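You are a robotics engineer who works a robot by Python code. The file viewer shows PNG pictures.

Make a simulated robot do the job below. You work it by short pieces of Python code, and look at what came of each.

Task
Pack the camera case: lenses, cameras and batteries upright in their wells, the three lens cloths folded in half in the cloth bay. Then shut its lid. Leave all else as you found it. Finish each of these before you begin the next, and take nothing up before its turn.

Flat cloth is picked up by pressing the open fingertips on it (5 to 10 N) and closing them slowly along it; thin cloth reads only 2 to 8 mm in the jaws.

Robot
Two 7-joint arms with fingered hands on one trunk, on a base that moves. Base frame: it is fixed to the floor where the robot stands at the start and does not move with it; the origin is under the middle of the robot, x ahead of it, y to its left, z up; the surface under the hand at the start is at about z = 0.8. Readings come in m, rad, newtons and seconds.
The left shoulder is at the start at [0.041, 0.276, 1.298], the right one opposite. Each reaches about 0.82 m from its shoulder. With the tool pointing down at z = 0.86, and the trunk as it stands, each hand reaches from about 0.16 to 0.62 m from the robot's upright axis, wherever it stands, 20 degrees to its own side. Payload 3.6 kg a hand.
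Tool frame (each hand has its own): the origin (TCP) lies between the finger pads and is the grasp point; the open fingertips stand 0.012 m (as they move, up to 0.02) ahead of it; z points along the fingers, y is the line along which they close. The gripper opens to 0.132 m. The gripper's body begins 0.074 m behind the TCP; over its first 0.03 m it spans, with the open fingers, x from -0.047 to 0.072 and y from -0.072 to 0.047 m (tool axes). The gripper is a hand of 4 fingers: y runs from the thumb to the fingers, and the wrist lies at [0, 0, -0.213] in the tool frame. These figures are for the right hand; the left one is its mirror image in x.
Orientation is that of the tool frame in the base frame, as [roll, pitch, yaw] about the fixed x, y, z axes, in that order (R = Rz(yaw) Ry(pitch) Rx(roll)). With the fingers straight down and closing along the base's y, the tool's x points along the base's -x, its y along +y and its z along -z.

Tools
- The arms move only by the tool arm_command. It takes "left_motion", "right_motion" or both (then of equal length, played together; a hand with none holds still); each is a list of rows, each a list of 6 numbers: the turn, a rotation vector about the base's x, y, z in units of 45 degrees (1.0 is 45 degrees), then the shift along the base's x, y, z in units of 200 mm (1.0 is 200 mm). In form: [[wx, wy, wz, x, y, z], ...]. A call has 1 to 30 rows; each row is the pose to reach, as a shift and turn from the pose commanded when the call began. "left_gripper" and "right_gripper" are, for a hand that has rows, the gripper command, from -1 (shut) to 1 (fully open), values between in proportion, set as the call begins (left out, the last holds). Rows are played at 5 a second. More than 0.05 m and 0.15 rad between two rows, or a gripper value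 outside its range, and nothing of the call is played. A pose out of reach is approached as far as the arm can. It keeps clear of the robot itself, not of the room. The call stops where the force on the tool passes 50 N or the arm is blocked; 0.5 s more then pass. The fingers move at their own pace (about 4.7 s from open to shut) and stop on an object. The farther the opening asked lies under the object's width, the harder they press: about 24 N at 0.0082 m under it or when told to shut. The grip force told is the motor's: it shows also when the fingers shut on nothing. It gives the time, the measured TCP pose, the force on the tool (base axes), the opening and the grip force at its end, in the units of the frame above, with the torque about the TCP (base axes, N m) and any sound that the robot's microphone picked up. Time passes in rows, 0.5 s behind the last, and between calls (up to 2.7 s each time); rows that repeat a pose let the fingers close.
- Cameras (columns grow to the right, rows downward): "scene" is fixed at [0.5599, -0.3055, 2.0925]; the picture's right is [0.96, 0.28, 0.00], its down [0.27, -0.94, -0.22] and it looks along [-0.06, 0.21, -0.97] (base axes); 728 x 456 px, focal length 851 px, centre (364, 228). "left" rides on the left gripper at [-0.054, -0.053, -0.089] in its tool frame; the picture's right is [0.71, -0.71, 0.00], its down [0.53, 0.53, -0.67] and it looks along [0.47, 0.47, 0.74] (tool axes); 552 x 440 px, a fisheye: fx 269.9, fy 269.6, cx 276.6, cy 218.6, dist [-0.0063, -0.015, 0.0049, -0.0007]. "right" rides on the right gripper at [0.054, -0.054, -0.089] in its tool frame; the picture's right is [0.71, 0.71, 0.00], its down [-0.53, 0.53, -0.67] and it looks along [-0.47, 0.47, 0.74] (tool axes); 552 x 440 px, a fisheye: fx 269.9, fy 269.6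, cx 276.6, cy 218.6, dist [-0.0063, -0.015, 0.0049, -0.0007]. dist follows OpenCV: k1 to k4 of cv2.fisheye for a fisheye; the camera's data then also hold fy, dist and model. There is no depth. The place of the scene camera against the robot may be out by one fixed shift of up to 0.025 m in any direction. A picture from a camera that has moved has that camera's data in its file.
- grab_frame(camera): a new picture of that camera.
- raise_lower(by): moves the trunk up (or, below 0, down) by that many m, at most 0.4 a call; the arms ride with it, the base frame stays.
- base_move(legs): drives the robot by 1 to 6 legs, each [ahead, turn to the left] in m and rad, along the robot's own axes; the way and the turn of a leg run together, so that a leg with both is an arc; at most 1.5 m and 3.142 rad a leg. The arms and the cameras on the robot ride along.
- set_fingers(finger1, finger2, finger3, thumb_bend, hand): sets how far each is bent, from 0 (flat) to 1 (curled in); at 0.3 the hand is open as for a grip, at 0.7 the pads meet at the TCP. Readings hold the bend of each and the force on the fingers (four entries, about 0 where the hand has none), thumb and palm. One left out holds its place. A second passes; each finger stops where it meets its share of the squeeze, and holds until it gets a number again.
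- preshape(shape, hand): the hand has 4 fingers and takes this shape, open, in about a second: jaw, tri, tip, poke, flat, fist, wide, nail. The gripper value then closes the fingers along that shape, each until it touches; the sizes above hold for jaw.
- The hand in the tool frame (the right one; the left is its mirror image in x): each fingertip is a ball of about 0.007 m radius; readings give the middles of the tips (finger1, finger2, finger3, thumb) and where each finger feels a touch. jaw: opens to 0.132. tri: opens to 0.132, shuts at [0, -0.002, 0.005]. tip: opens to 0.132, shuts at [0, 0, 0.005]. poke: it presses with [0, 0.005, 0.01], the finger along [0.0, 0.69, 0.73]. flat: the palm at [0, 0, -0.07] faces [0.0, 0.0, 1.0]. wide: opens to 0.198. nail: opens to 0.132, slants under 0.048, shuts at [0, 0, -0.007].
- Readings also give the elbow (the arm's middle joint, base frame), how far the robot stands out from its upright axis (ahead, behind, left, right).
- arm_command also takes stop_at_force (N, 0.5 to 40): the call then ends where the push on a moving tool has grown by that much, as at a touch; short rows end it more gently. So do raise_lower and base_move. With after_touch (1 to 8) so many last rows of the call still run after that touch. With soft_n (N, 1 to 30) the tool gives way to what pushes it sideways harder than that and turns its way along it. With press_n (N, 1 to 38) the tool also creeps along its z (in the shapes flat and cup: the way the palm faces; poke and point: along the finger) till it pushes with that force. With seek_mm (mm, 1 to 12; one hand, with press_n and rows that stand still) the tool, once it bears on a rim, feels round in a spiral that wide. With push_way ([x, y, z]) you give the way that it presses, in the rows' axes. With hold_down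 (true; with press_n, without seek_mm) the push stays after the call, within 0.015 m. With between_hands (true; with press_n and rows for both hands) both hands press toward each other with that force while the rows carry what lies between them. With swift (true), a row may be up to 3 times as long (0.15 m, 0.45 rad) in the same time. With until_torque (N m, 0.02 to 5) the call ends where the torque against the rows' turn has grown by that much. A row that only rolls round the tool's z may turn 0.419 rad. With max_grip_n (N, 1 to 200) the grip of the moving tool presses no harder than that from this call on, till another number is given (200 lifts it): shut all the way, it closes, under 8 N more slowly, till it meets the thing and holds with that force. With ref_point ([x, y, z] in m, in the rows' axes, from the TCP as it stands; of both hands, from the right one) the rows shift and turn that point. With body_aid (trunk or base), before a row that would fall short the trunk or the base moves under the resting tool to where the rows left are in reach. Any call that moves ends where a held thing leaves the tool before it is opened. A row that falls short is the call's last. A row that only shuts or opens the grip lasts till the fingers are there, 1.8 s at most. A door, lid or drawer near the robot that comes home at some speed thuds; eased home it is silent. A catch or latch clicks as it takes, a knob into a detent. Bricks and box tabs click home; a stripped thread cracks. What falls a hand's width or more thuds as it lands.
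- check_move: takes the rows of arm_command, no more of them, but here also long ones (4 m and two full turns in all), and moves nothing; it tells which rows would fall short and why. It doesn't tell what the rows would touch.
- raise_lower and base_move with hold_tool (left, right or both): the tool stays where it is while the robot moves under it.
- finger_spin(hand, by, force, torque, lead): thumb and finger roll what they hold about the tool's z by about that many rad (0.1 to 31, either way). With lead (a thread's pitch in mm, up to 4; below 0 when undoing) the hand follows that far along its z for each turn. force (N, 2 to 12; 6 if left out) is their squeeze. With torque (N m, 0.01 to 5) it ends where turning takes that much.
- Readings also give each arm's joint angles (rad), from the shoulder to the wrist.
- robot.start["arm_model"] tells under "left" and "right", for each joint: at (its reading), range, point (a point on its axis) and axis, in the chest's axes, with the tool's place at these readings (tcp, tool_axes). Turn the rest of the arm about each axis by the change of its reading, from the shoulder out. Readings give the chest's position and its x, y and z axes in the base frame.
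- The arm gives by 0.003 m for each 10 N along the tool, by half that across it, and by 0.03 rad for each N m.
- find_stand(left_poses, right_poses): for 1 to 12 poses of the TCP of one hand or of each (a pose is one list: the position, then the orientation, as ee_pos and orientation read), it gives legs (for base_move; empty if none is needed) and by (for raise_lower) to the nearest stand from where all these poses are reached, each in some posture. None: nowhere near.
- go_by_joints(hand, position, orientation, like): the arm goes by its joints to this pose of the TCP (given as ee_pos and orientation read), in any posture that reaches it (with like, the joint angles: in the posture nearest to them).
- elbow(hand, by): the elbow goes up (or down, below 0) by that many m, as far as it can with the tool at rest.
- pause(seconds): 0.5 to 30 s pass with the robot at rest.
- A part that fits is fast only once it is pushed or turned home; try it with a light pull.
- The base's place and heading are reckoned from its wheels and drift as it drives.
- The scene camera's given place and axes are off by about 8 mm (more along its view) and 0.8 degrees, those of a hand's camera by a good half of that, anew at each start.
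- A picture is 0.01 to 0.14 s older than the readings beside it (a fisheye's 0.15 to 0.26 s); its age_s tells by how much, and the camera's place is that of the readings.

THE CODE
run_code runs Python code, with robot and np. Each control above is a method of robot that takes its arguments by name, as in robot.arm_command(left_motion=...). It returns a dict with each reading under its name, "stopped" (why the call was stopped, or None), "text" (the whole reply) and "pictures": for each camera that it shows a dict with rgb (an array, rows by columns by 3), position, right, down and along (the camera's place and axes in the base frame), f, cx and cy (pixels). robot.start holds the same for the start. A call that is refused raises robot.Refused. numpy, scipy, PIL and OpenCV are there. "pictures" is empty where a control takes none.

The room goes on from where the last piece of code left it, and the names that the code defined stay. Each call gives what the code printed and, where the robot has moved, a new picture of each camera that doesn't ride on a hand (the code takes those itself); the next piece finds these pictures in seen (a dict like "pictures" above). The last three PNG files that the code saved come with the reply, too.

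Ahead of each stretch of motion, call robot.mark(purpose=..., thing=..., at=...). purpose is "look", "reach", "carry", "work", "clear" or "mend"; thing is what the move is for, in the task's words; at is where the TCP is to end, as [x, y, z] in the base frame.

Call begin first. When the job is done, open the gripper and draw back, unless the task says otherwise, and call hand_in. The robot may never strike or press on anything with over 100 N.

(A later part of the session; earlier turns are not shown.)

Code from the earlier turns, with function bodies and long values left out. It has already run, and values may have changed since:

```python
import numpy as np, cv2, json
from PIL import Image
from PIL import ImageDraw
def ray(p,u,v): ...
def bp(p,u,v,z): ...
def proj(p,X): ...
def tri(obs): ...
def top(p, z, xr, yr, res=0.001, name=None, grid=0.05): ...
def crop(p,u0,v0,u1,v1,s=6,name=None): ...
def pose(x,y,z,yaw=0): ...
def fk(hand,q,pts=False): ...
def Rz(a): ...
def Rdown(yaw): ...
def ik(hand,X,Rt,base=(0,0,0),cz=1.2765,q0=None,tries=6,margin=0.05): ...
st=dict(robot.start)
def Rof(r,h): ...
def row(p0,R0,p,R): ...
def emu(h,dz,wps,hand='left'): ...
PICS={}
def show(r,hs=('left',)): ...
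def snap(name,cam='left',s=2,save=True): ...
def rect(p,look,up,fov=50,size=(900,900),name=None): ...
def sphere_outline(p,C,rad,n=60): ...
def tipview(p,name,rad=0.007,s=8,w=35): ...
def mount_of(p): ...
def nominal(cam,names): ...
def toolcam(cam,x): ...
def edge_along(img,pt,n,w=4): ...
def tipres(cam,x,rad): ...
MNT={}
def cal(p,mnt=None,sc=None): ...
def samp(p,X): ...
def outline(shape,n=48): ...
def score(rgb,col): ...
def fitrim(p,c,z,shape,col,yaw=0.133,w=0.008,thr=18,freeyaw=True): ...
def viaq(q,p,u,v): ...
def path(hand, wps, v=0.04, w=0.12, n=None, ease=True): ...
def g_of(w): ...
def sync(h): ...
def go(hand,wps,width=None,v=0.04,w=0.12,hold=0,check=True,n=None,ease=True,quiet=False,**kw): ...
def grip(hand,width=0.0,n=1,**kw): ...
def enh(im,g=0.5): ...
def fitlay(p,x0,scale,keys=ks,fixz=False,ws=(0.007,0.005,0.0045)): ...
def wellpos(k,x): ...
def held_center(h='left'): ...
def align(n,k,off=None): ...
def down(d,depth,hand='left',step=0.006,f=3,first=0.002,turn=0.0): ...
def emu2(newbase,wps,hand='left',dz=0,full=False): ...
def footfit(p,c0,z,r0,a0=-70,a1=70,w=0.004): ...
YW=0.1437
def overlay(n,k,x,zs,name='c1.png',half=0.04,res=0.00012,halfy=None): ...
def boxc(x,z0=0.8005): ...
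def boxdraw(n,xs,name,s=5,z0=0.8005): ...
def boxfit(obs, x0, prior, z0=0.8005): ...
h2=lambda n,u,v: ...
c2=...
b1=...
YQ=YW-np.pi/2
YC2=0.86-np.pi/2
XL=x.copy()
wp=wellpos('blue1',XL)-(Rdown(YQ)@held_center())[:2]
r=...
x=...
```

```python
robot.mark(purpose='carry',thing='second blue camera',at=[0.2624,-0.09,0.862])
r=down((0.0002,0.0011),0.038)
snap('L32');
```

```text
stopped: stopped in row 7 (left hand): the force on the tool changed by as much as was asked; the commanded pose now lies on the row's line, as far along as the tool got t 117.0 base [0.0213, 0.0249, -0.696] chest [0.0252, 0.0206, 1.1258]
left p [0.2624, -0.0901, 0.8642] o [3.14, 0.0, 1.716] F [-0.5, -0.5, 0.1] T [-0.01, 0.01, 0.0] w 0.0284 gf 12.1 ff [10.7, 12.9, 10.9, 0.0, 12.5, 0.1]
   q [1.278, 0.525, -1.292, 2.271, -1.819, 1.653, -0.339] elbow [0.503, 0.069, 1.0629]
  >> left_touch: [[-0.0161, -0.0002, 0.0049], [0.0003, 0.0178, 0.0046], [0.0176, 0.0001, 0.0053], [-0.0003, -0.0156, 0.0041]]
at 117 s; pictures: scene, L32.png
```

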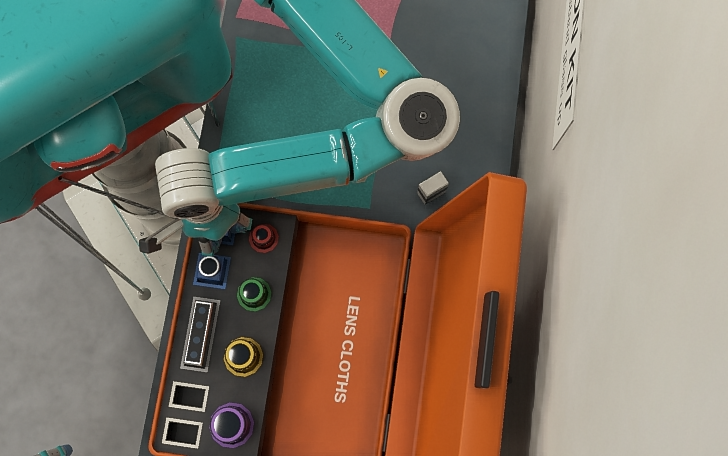

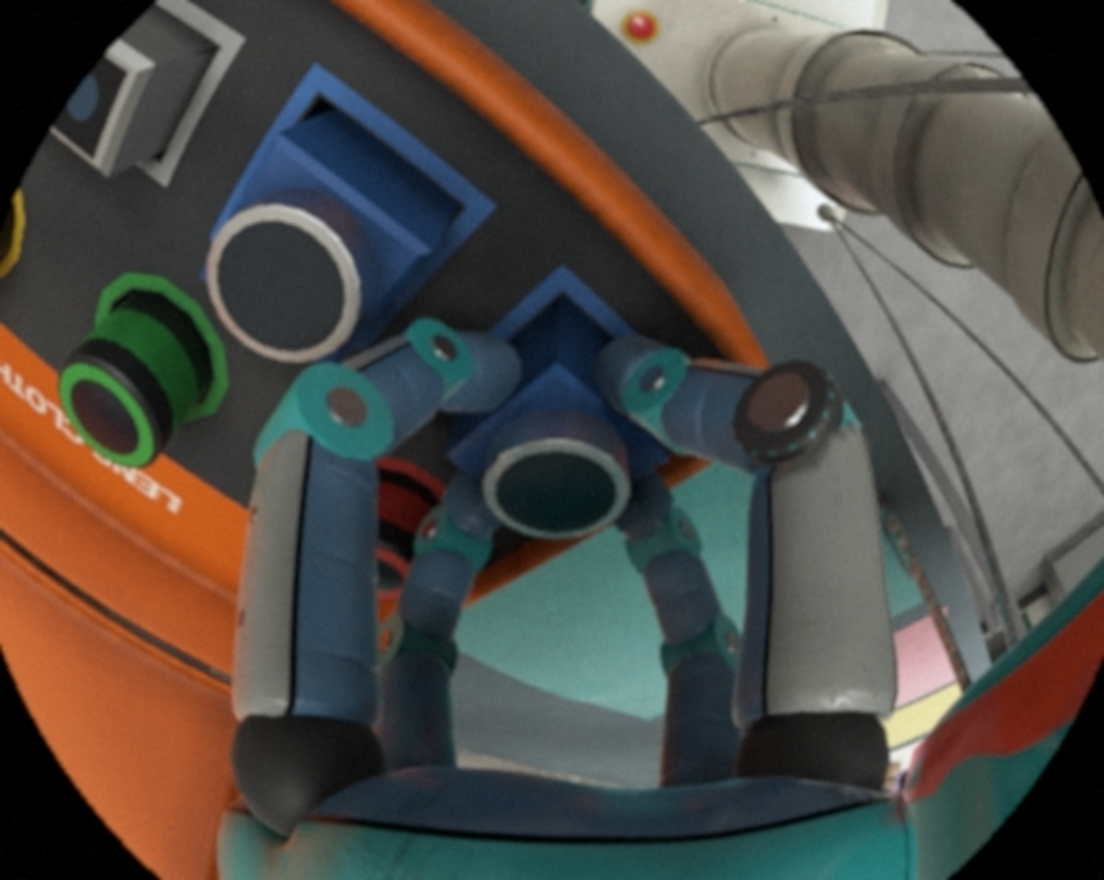

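```python
robot.mark(purpose='clear',thing='second blue camera',at=[0.263,-0.09,0.91])
r=grip('left',0.039)
tc=toolcam('left',MNT['left'])
for n,pts in [('L32',[(446,347),(346,406),(410,330),(300,380)]),('L25',[(381,310),(283,385)]),('L2',[(264,239),(237,375)])]:
    for (u,v),w in zip(pts,[0.0085,0.0095,0.0085,0.0095]):
        d=ray(tc,u/2,v/2); X=tc['position']+d*(-w-tc['position'][1])/d[1]; print(n,X.round(4),'tip',PICS[n]['tips'][0])
b2_=boxfit([h2('L8',548,455),h2('L8',597,455),h2('L8',545,543),h2('L8',602,543),h2('L8',551,597),h2('L8',601,596),h2('L17',746,143),h2('L17',652,139)],(0.452,0.542,1.757,0.019,0.011,0.049),np.array([.01,.01,.2,.003,.003,.005]))
boxdraw('L8',[b2_],'c1.png',8)
tq=dict(tc,rgb=PICS['L32']['rgb'])
def side(n,name):
    tq=dict(tc,rgb=PICS[n]['rgb']); res=0.00015; xs=np.arange(-0.08,0.01,res); zs=np.arange(-0.07,0.02,res); Z,X=np.meshgrid(zs,xs,indexing='ij')
    uv=proj(tq,np.stack([X,np.full_like(X,-0.0085),Z],-1)).astype(np.float32); im=Image.fromarray(cv2.remap(np.ascontiguousarray(tq['rgb']),uv[...,0],uv[...,1],cv2.INTER_CUBIC)); d=ImageDraw.Draw(im)
    for x_ in np.arange(-0.08,0.01,0.01): d.line([((x_+0.08)/res,0),((x_+0.08)/res,600)],fill='white'); d.text(((x_+0.08)/res+2,2),f'{x_:.2f}',fill='yellow')
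    for z_ in np.arange(-0.07,0.02,0.01): d.line([(0,(z_+0.07)/res),(600,(z_+0.07)/res)],fill='white'); d.text((2,(z_+0.07)/res+2),f'{z_:.2f}',fill='yellow')
    return np.array(im)
Image.fromarray(np.hstack([side('L32',0),side('L25',0)])).save('c2.png')
```

```text
stopped: None t 118.2 base [0.0213, 0.0249, -0.696] chest [0.0254, 0.0205, 1.1258]
left p [0.2626, -0.09, 0.8643] o [3.14, 0.0, 1.716] F [0.0, 0.0, 0.1] T [0.0, 0.01, 0.0] w 0.0383 gf 0.1 ff [0.1, 0.0, 0.0, 0.0, 0.0, 0.0]
   q [1.278, 0.527, -1.292, 2.271, -1.817, 1.653, -0.34] elbow [0.503, 0.069, 1.0629]
   tips [[-0.0257, -0.0005, 0.0058], [-0.0005, 0.0264, 0.006], [0.0262, 0.0005, 0.0047], [0.0, -0.0261, 0.0056]]
L32 [-0.0343 -0.0085 -0.0087] tip [-0.0191 -0.0003  0.005 ]
L32 [-0.0453 -0.0095 -0.0347] tip [-0.0191 -0.0003  0.005 ]
L32 [-0.0411 -0.0085 -0.011 ] tip [-0.0191 -0.0003  0.005 ]
L32 [-0.0517 -0.0095 -0.0355] tip [-0.0191 -0.0003  0.005 ]
L25 [-0.0468 -0.0085 -0.0114] tip [-0.034  -0.0002  0.0045]
L25 [-0.0531 -0.0095 -0.0377] tip [-0.034  -0.0002  0.0045]
L2 [-0.0679 -0.0085 -0.0148] tip [-0.0727  0.0004  0.0052]
L2 [-0.0582 -0.0095 -0.0405] tip [-0.0727  0.0004  0.0052]
[np.int64(2), np.int64(1), np.int64(6), np.int64(5), np.int64(7), np.int64(4), np.int64(4), np.int64(7)] [0.4494 0.5451 1.7384 0.0199 0.011  0.0479] res px 1.5
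at 118 s; pictures: scene, c1.png, c2.png
```

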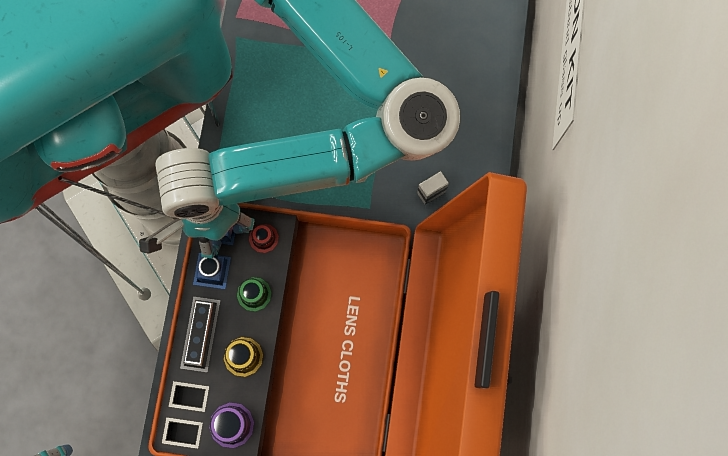

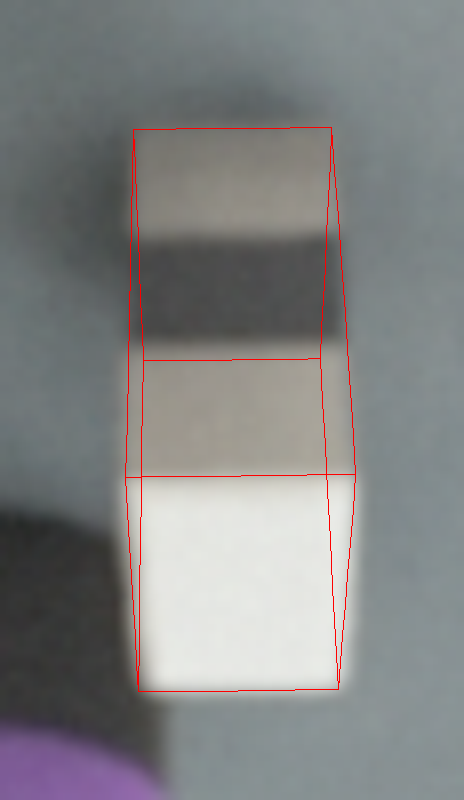

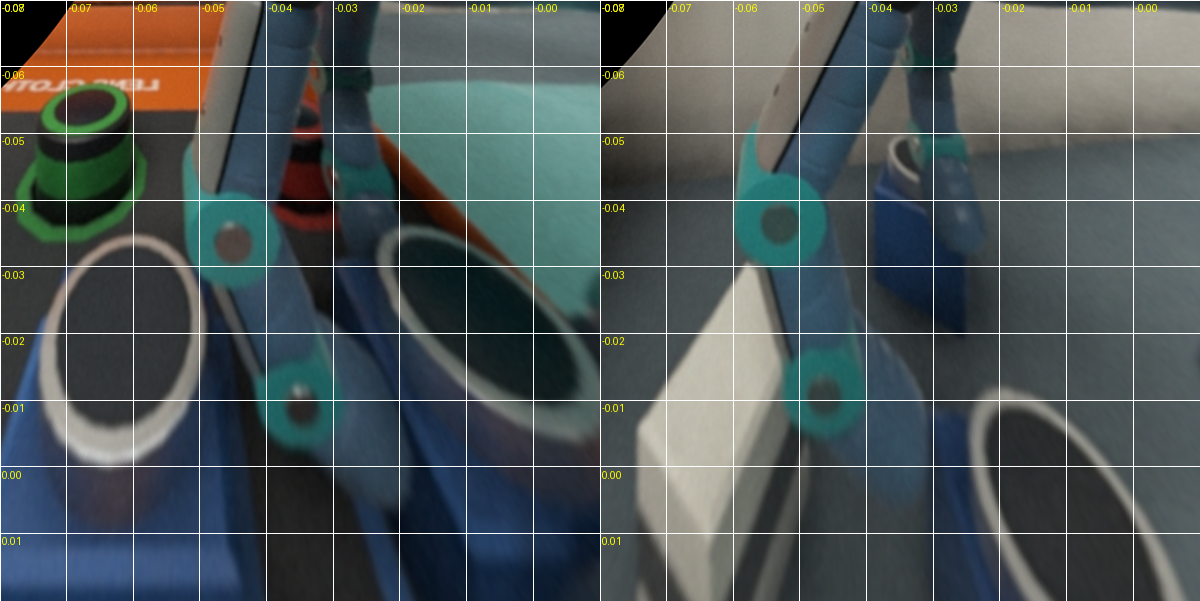

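```python
YT2=1.745-3*np.pi/4
robot.mark(purpose='reach',thing='far battery',at=[0.4494,0.544,0.88])
wps=[((0.2627,-0.0898,0.897),Rdown(YQ)),((0.30,-0.07,0.925),Rdown(YQ+0.1)),((0.44,0.05,0.925),Rdown(YQ+0.4)),((0.505,0.25,0.915),Rdown(YT2)),((0.48,0.46,0.905),Rdown(YT2)),((0.452,0.537,0.90),Rdown(YT2)),((0.4494,0.544,0.88),Rdown(YT2))]
rows,_=path('left',wps+[((0.4494,0.544,0.846),Rdown(YT2))]); print(len(rows),robot.check_move(left_motion=rows)['text'][:400])
```

```text
24 every row is in reach
left fingertips at the last pose, as now bent (base frame): [[0.471, 0.529, 0.84], [0.465, 0.565, 0.839], [0.429, 0.558, 0.84], [0.435, 0.522, 0.84]]
at 118 s; pictures: scene
```

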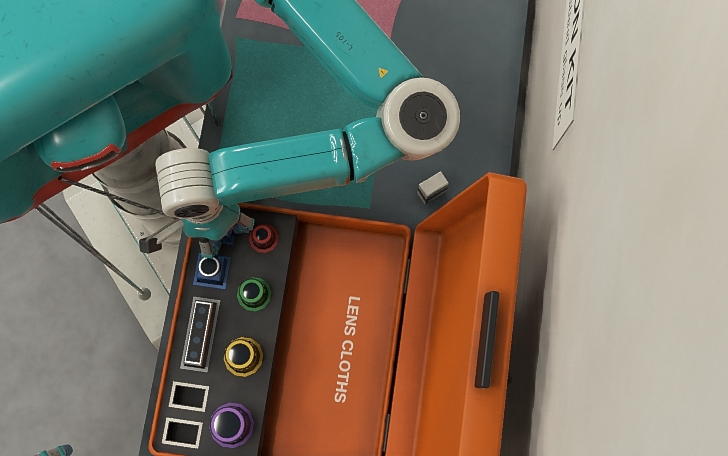

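```python
r=go('left',wps,hold=2)
snap('L33'); boxdraw('L33',[b2_],'c1.png',7)
```

```text
stopped: None t 123.9 base [0.0213, 0.0249, -0.696] chest [0.0252, 0.0208, 1.1253]
left p [0.4495, 0.544, 0.8794] o [-3.138, 0.0, 2.533] F [0.1, 0.2, -0.1] T [-0.02, 0.02, 0.01] w 0.0389 gf 0.0 ff [0.0, 0.1, 0.0, 0.1, 0.1, 0.0]
   q [0.846, 2.52, -2.053, 1.895, -0.84, 0.651, -2.489] elbow [0.2759, 0.467, 1.3118]
at 124 s; pictures: scene, L33.png, c1.png
```

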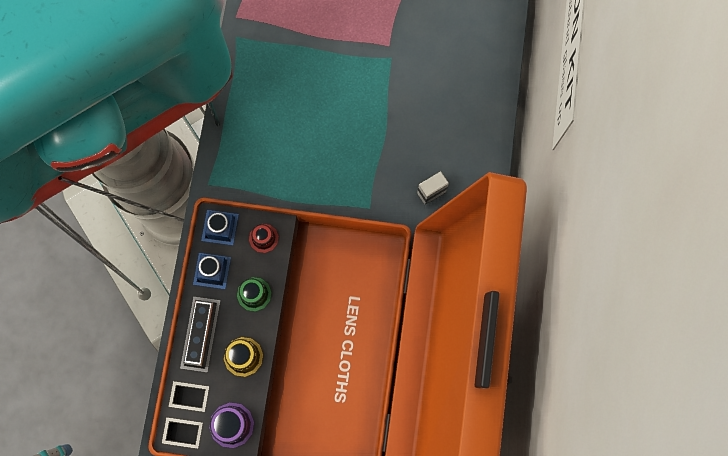

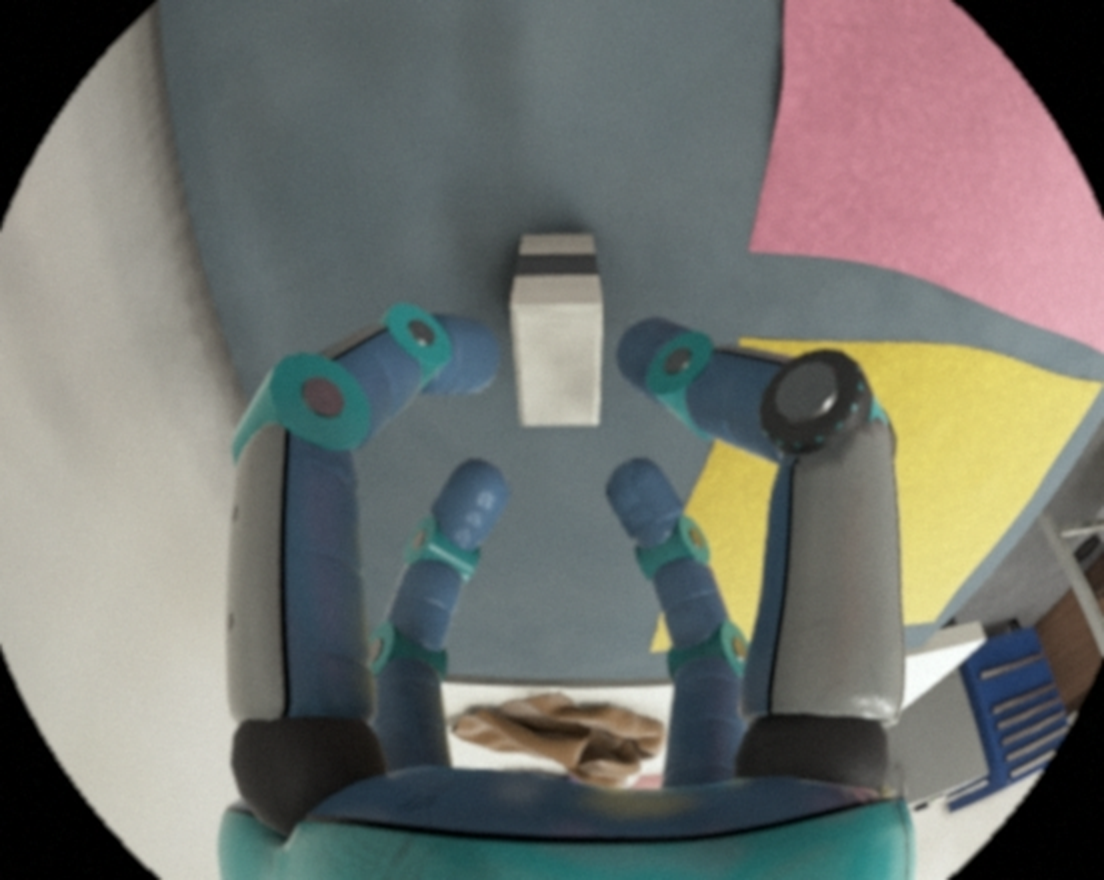

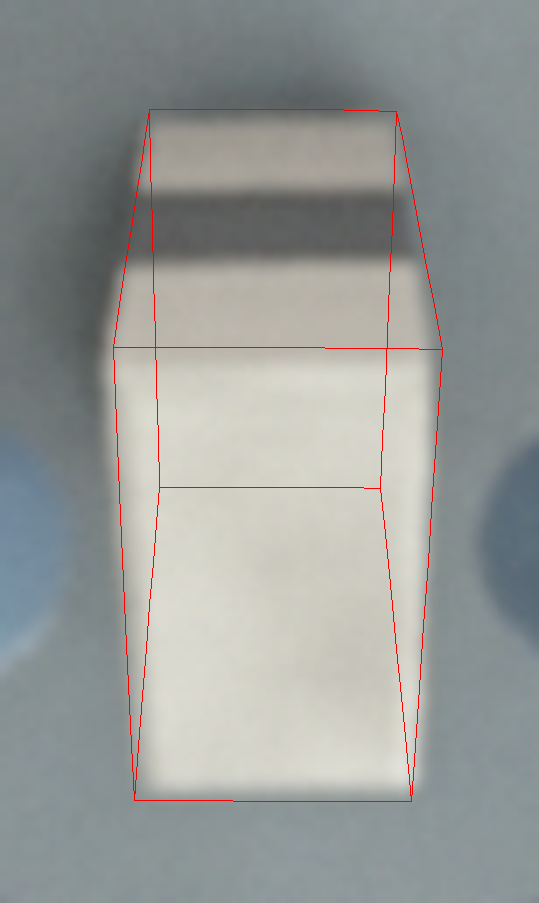

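```python
b2_=boxfit([h2('L33',522,235),h2('L33',593,234),h2('L33',510,305),h2('L33',602,303),h2('L33',521,426),h2('L33',600,425)],b2_,np.array([.01,.01,.2,.003,.003,.005]))
YT2=b2_[2]-3*np.pi/4
tg_=b2_[:2]-(Rdown(YT2)@np.array([0.001,0.001,0]))[:2]; print(tg_)
robot.mark(purpose='reach',thing='far battery',at=[tg_[0],tg_[1],0.845])
r=go('left',[((tg_[0],tg_[1],0.868),Rdown(YT2)),((tg_[0],tg_[1],0.8455),Rdown(YT2))],width=0.05,v=0.018)
r=grip('left',0.0,max_grip_n=10)
snap('L34');
```

```text
[np.int64(2), np.int64(1), np.int64(6), np.int64(5), np.int64(7), np.int64(4)] [0.4492 0.5451 1.7703 0.0187 0.0109 0.048 ] res px 0.9
[0.44947514 0.54369357]
stopped: None t 125.1 base [0.0213, 0.0249, -0.696] chest [0.0252, 0.0209, 1.1253]
left p [0.45, 0.5429, 0.8449] o [-3.138, 0.0, 2.557] F [0.1, 0.2, 0.3] T [-0.03, 0.02, 0.0] w 0.0502 gf 0.1 ff [0.0, 0.1, 0.0, 0.0, 0.0, 0.0]
   q [0.876, 2.428, -2.147, 1.876, -0.831, 0.546, -2.466] elbow [0.2979, 0.4729, 1.2951]
stopped: None t 126.5 base [0.0213, 0.0249, -0.696] chest [0.0251, 0.0209, 1.1252]
left p [0.4498, 0.5429, 0.8449] o [-3.14, 0.0, 2.557] F [0.0, 0.2, 0.3] T [-0.03, 0.0, 0.01] w 0.0314 gf 10.0 ff [8.8, 9.0, 9.3, 0.0, 8.5, 0.1]
   q [0.874, 2.428, -2.147, 1.876, -0.831, 0.546, -2.466] elbow [0.2979, 0.4729, 1.2951]
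  >> left_touch: [[-0.0186, -0.0031, 0.0043], [0.0029, 0.0197, 0.0034], [0.0175, 0.0026, 0.0056], [-0.0023, -0.0179, 0.005]]
   tips [[-0.022, 0.0003, 0.0051], [-0.0003, 0.0213, 0.0036], [0.0212, -0.0001, 0.0051], [0.0, -0.0217, 0.0051]]
at 127 s; pictures: scene, L34.png
```

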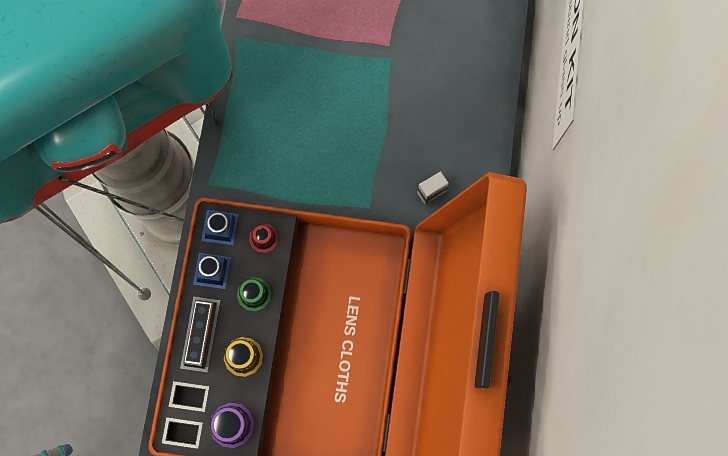

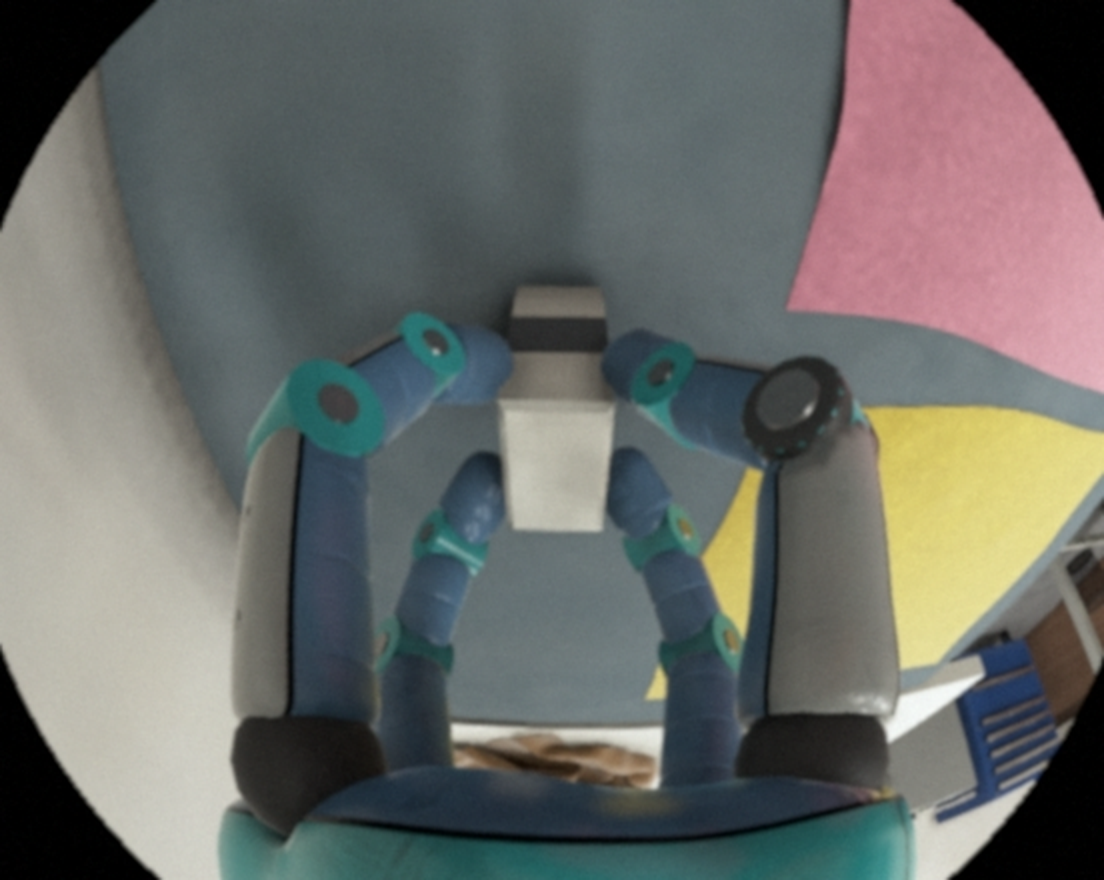

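```python
bh=boxfit([h2('L34',516,287),h2('L34',602,287),h2('L34',499,402),h2('L34',616,402),h2('L34',513,530),h2('L34',603,531)],b2_,np.array([.01,.01,.2,.001,.001,.002]))
p=PICS['L34']; offB=p['tR'].T@np.r_[bh[:2]-p['tp'][:2],0]; dyaw=bh[2]-(np.arctan2(-p['tR'][1,0],-p['tR'][0,0])); print(offB,dyaw)
YP2=YW-dyaw
wp=wellpos('b1',XL)-(Rdown(YP2)@offB)[:2]; print(wp,YP2)
robot.mark(purpose='carry',thing='far battery',at=[wp[0],wp[1],0.87])
r=go('left',[((0.455,0.537,0.885),Rdown(YT2)),((0.495,0.42,0.925),Rdown(YT2-0.15)),((0.495,0.2,0.945),Rdown(YT2-0.5)),((0.41,-0.08,0.95),Rdown(YT2-1.1)),((wp[0]+0.006,wp[1]+0.018,0.94),Rdown(YP2)),((wp[0],wp[1],0.90),Rdown(YP2))],hold=2,v=0.045)
if r:
    snap('L35'); t,x=align('L35','b1',offB); print(t)
    zb=st['left_ee_pos'][2]-PICS['L34']['tp'][2]+0.8005
    overlay('L35','b1',x,[zb,zb+0.048],half=0.03,res=0.0001)
```

```text
[np.int64(2), np.int64(1), np.int64(6), np.int64(5), np.int64(7), np.int64(4)] [0.4493 0.5463 1.768  0.0189 0.0108 0.0485] res px 1.5
[ 2.33160487e-03  2.59216959e-03 -4.12843170e-06] 2.352553185820959
[ 0.29422175 -0.33130962] -2.208853185820959
stopped: None t 132.7 base [0.0213, 0.0249, -0.696] chest [0.0256, 0.0204, 1.1258]
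left p [0.2952, -0.3324, 0.8986] o [3.142, 0.005, 0.93] F [0.0, 0.3, -0.7] T [-0.04, 0.0, -0.01] w 0.0314 gf 9.8 ff [9.4, 8.7, 8.9, 0.1, 9.2, 0.1]
   q [1.574, 0.056, -1.223, 1.098, -1.691, 1.574, -1.756] elbow [0.395, -0.0591, 1.115]
  >> left_touch: [[-0.0192, -0.003, 0.0047], [0.0033, 0.0193, 0.0045], [0.0182, 0.003, 0.0049], [-0.0026, -0.0176, 0.0058]]
fit [ 0.3412 -0.1715  0.1399  0.8452] {'green': 16, 'yellow': 7, 'purple': 14, 'bar': 27, 'b1': 12, 'b2': 18} 0.12 well [ 0.2978 -0.3336] tcp [ 0.2952 -0.3324  0.8986] offset [ 0.0035  0.0003 -0.    ]
[ 0.29430524 -0.33389889]
at 133 s; pictures: scene, L35.png, c1.png
```

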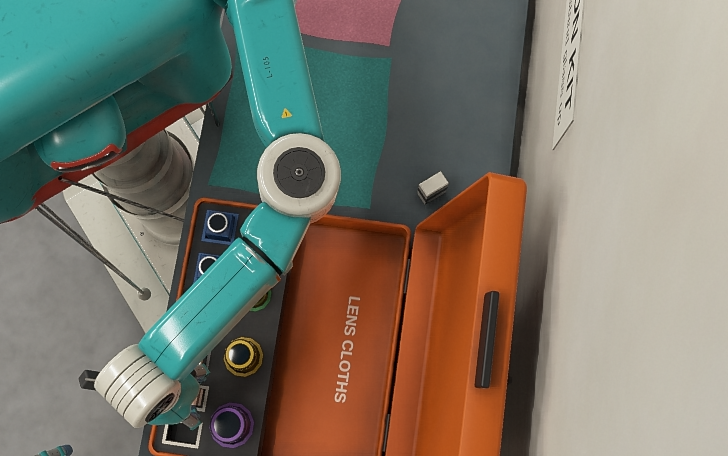

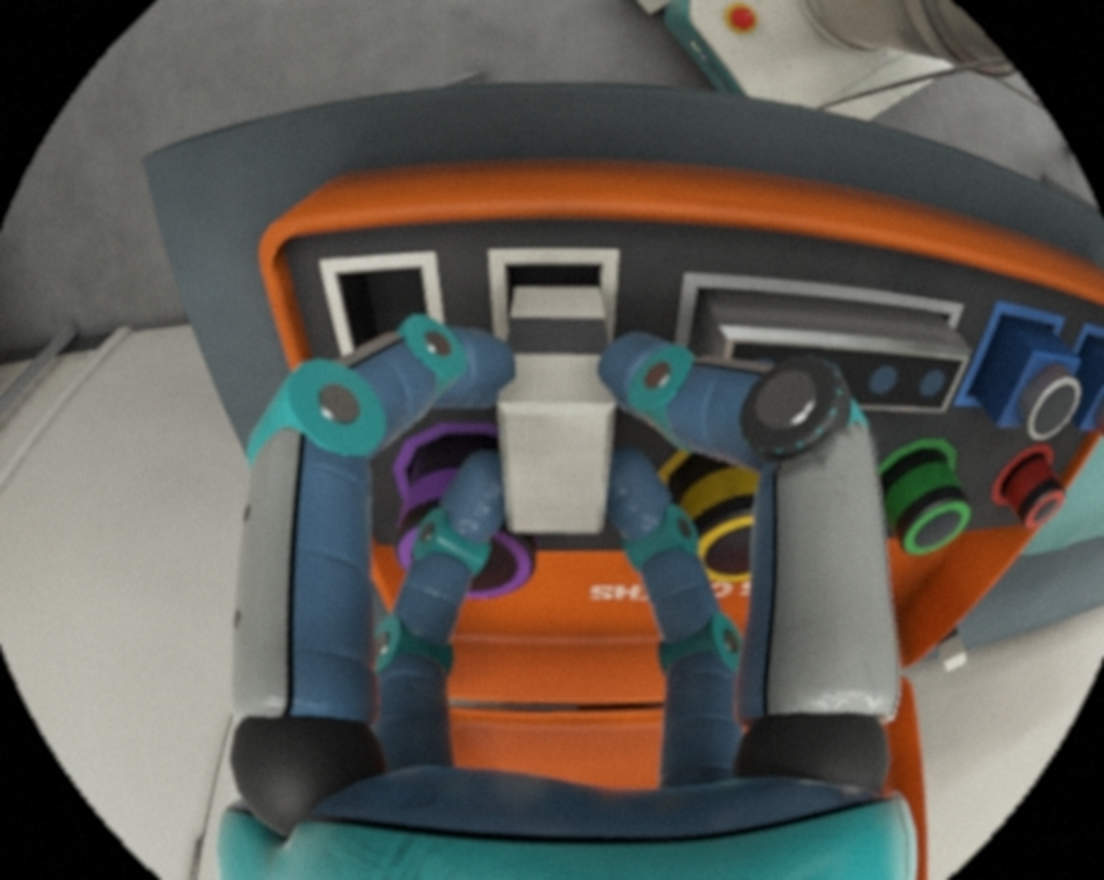

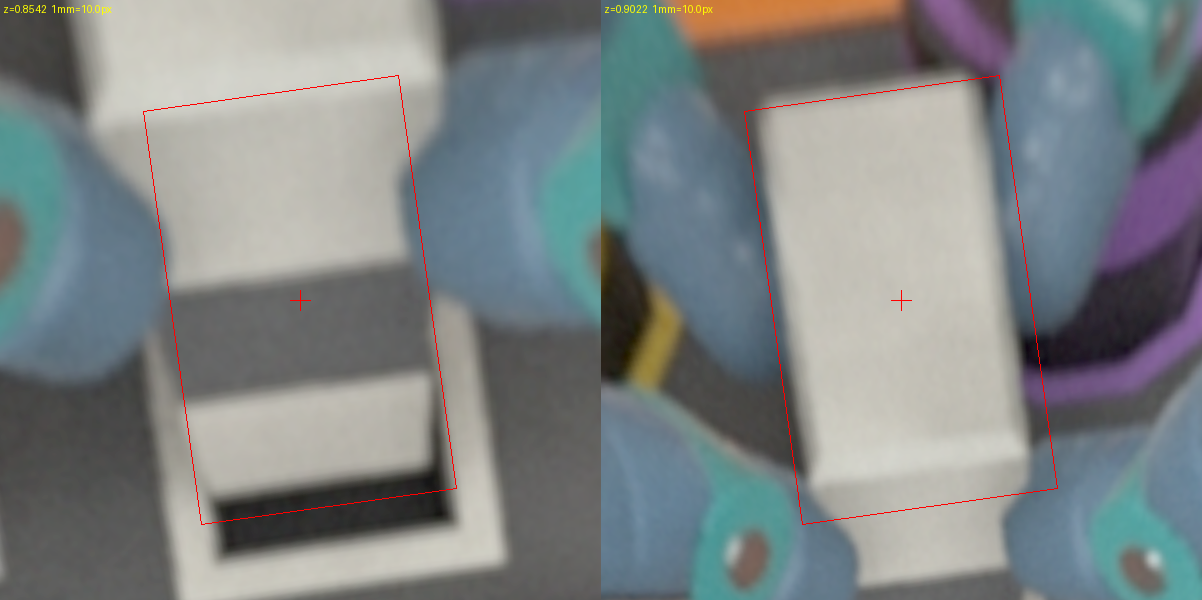

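```python
robot.mark(purpose='carry',thing='far battery',at=[0.2944,-0.333,0.87])
r=down((-0.0008,-0.0007),0.038)
snap('L36');
```

```text
stopped: stopped in row 7 (left hand): the force on the tool changed by as much as was asked; the commanded pose now lies on the row's line, as far along as the tool got t 134.9 base [0.0213, 0.0249, -0.696] chest [0.0255, 0.0204, 1.1258]
left p [0.2941, -0.332, 0.8688] o [3.142, 0.005, 0.93] F [0.2, -0.7, -0.3] T [-0.04, 0.0, 0.02] w 0.0314 gf 10.2 ff [9.6, 9.4, 9.0, 0.0, 9.0, 0.1]
   q [1.532, 0.037, -1.264, 1.08, -1.719, 1.525, -1.763] elbow [0.3931, -0.0581, 1.0992]
  >> left_touch: [[-0.019, -0.003, 0.0055], [0.0033, 0.0187, 0.0049], [0.0176, 0.0028, 0.0055], [-0.0029, -0.0183, 0.0045]]
at 135 s; pictures: scene, L36.png
```

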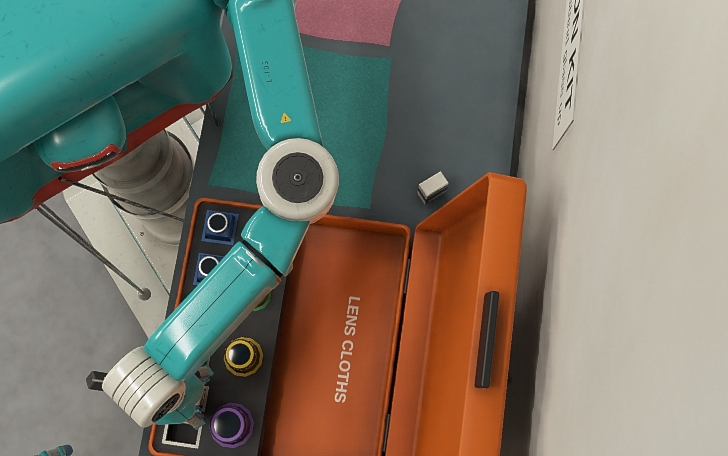

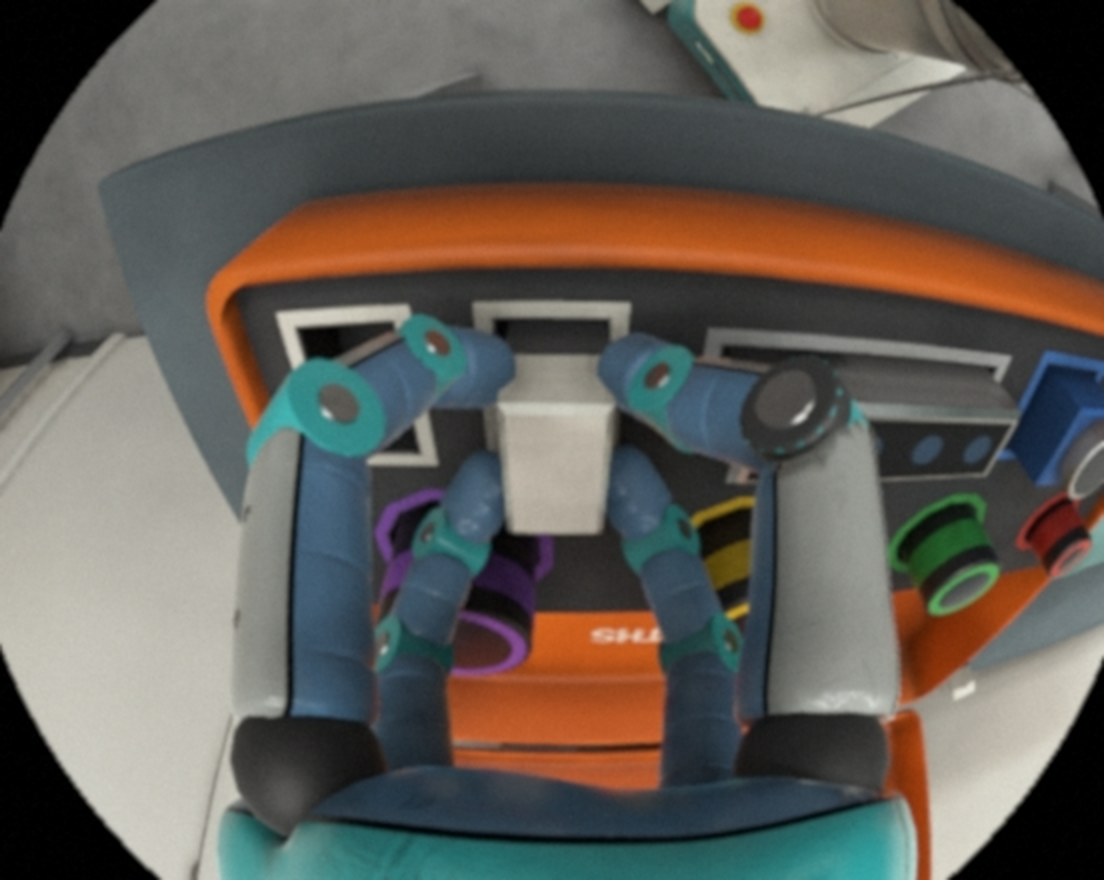

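```python
XL=x.copy()
robot.mark(purpose='clear',thing='far battery',at=[0.295,-0.33,0.91])
r=grip('left',0.043)
YT1=b1[2]-3*np.pi/4
robot.mark(purpose='reach',thing='near battery',at=[0.5405,0.06,0.88])
r=go('left',[((0.2945,-0.3315,0.90),Rdown(YP2)),((0.31,-0.29,0.925),Rdown(YP2+0.05)),((0.43,-0.02,0.925),Rdown(YT1-0.2)),((0.515,0.06,0.91),Rdown(YT1)),((0.5405,0.0605,0.88),Rdown(YT1))],hold=2)
snap('L37'); boxdraw('L37',[b1],'c1.png',7)
```

```text
stopped: None t 136.4 base [0.0213, 0.0249, -0.696] chest [0.0255, 0.0204, 1.1258]
left p [0.2938, -0.3328, 0.8686] o [3.142, 0.005, 0.93] F [0.2, 0.0, 0.2] T [0.0, 0.04, 0.01] w 0.0436 gf 0.1 ff [0.0, 0.1, 0.1, 0.1, 0.1, 0.0]
   q [1.532, 0.033, -1.264, 1.073, -1.719, 1.525, -1.766] elbow [0.3907, -0.0591, 1.0991]
   tips [[-0.0284, -0.0006, 0.0051], [-0.0007, 0.028, 0.0045], [0.0275, -0.0008, 0.0056], [-0.0001, -0.0281, 0.0054]]
stopped: None t 140.3 base [0.0213, 0.0249, -0.696] chest [0.0254, 0.0207, 1.1264]
left p [0.5405, 0.0604, 0.88] o [3.142, -0.007, 1.625] F [-0.1, 0.1, 0.1] T [-0.01, -0.02, 0.01] w 0.0439 gf 0.2 ff [0.0, 0.1, 0.0, 0.0, 0.0, 0.0]
   q [0.958, 1.443, -1.021, 2.115, -1.628, 1.428, -1.497] elbow [0.516, 0.345, 1.1389]
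at 140 s; pictures: scene, L37.png, c1.png
```

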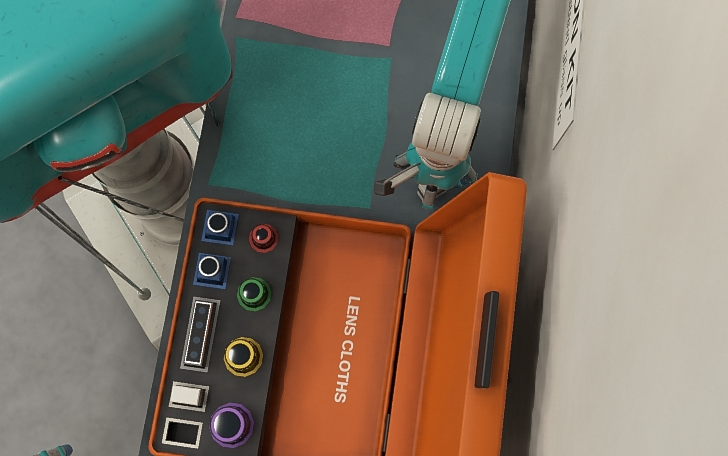

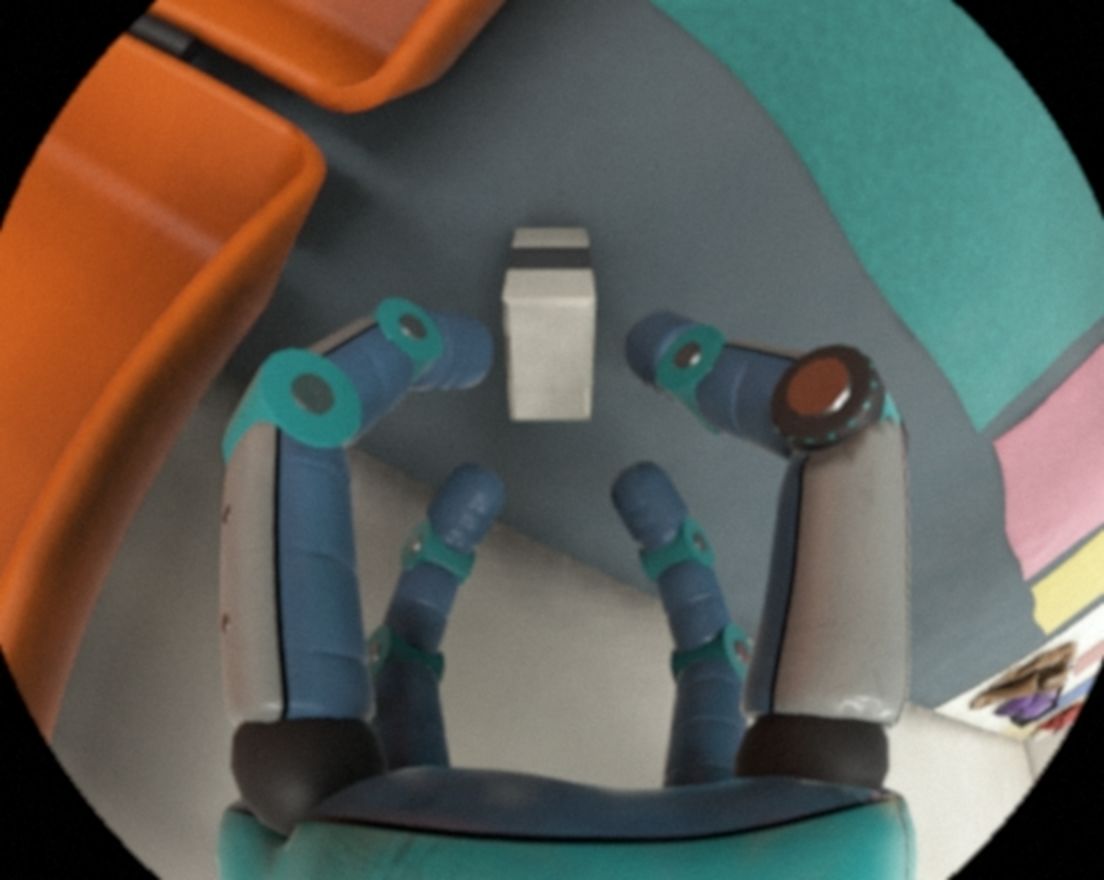

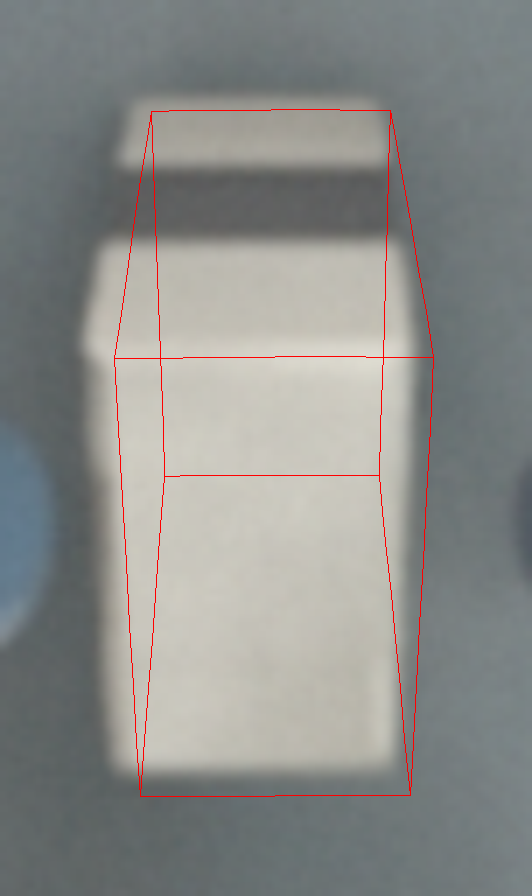

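```python
b1=boxfit([h2('L37',515,229),h2('L37',587,228),h2('L37',502,298),h2('L37',596,297),h2('L37',511,420),h2('L37',591,419)],b1,np.array([.01,.01,.2,.002,.002,.003]))
YT1=b1[2]-3*np.pi/4
tg_=b1[:2]-(Rdown(YT1)@np.array([0.0003,0.0003,0]))[:2]; print(tg_)
robot.mark(purpose='reach',thing='near battery',at=[tg_[0],tg_[1],0.845])
r=go('left',[((tg_[0],tg_[1],0.868),Rdown(YT1)),((tg_[0],tg_[1],0.8455),Rdown(YT1))],width=0.05,v=0.018)
r=grip('left',0.0,max_grip_n=10)
snap('L38');
b=np.array(st['robot x, y, heading']); w=wellpos('b2',XL)
for dh in [-0.09,-0.12,-0.15]:
    nb=(b[0]+0.007,b[1]+0.004,b[2]+dh); A=Rz(dh)
    via=[tuple(A@(np.array([x_,y_,0.945])-[b[0],b[1],0])+[nb[0],nb[1],0])+(yw+dh,) for x_,y_,yw in [(0.5,0.05,-1.55),(0.42,-0.12,-1.9)]]
    print(dh,emu2(nb,via+[(w[0]-0.003,w[1]-0.004,0.93,YP2),(w[0]-0.003,w[1]-0.004,0.90,YP2),(w[0]-0.003,w[1]-0.004,0.86,YP2)]))
```

```text
[np.int64(2), np.int64(1), np.int64(6), np.int64(5), np.int64(7), np.int64(4)] [0.5416 0.0587 0.8421 0.0187 0.011  0.0484] res px 0.7
[0.54136555 0.05835065]
stopped: None t 141.4 base [0.0213, 0.0249, -0.696] chest [0.0255, 0.0207, 1.1264]
left p [0.5406, 0.058, 0.8452] o [-3.14, -0.005, 1.623] F [-0.1, 0.0, 0.1] T [0.0, -0.01, 0.0] w 0.0508 gf 0.1 ff [0.0, 0.1, 0.0, 0.0, 0.1, 0.0]
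   q [0.906, 1.393, -1.058, 2.086, -1.709, 1.379, -1.492] elbow [0.5181, 0.339, 1.12]
stopped: None t 143.1 base [0.0213, 0.0249, -0.696] chest [0.0255, 0.0207, 1.1264]
left p [0.5407, 0.0581, 0.8454] o [3.141, -0.005, 1.625] F [-0.2, 0.1, 0.0] T [-0.01, -0.02, 0.0] w 0.032 gf 9.9 ff [8.7, 8.7, 9.7, 0.0, 7.7, 0.0]
   q [0.906, 1.395, -1.056, 2.086, -1.709, 1.379, -1.492] elbow [0.518, 0.3399, 1.12]
  >> left_touch: [[-0.0182, -0.0028, 0.0049], [0.0032, 0.0192, 0.0046], [0.0173, 0.0025, 0.0051], [-0.0028, -0.0186, 0.0037]]
   tips [[-0.0211, 0.0, 0.0049], [0.0003, 0.0215, 0.0051], [0.0199, 0.0004, 0.005], [0.0002, -0.0232, 0.0039]]
-0.09  row 4, 5 (row 4: the arm would meet the robot's body; short by 0.02 m and 0.0 rad; the last pose is in
-0.12 ok
-0.15 ok
at 143 s; pictures: scene, L38.png
```

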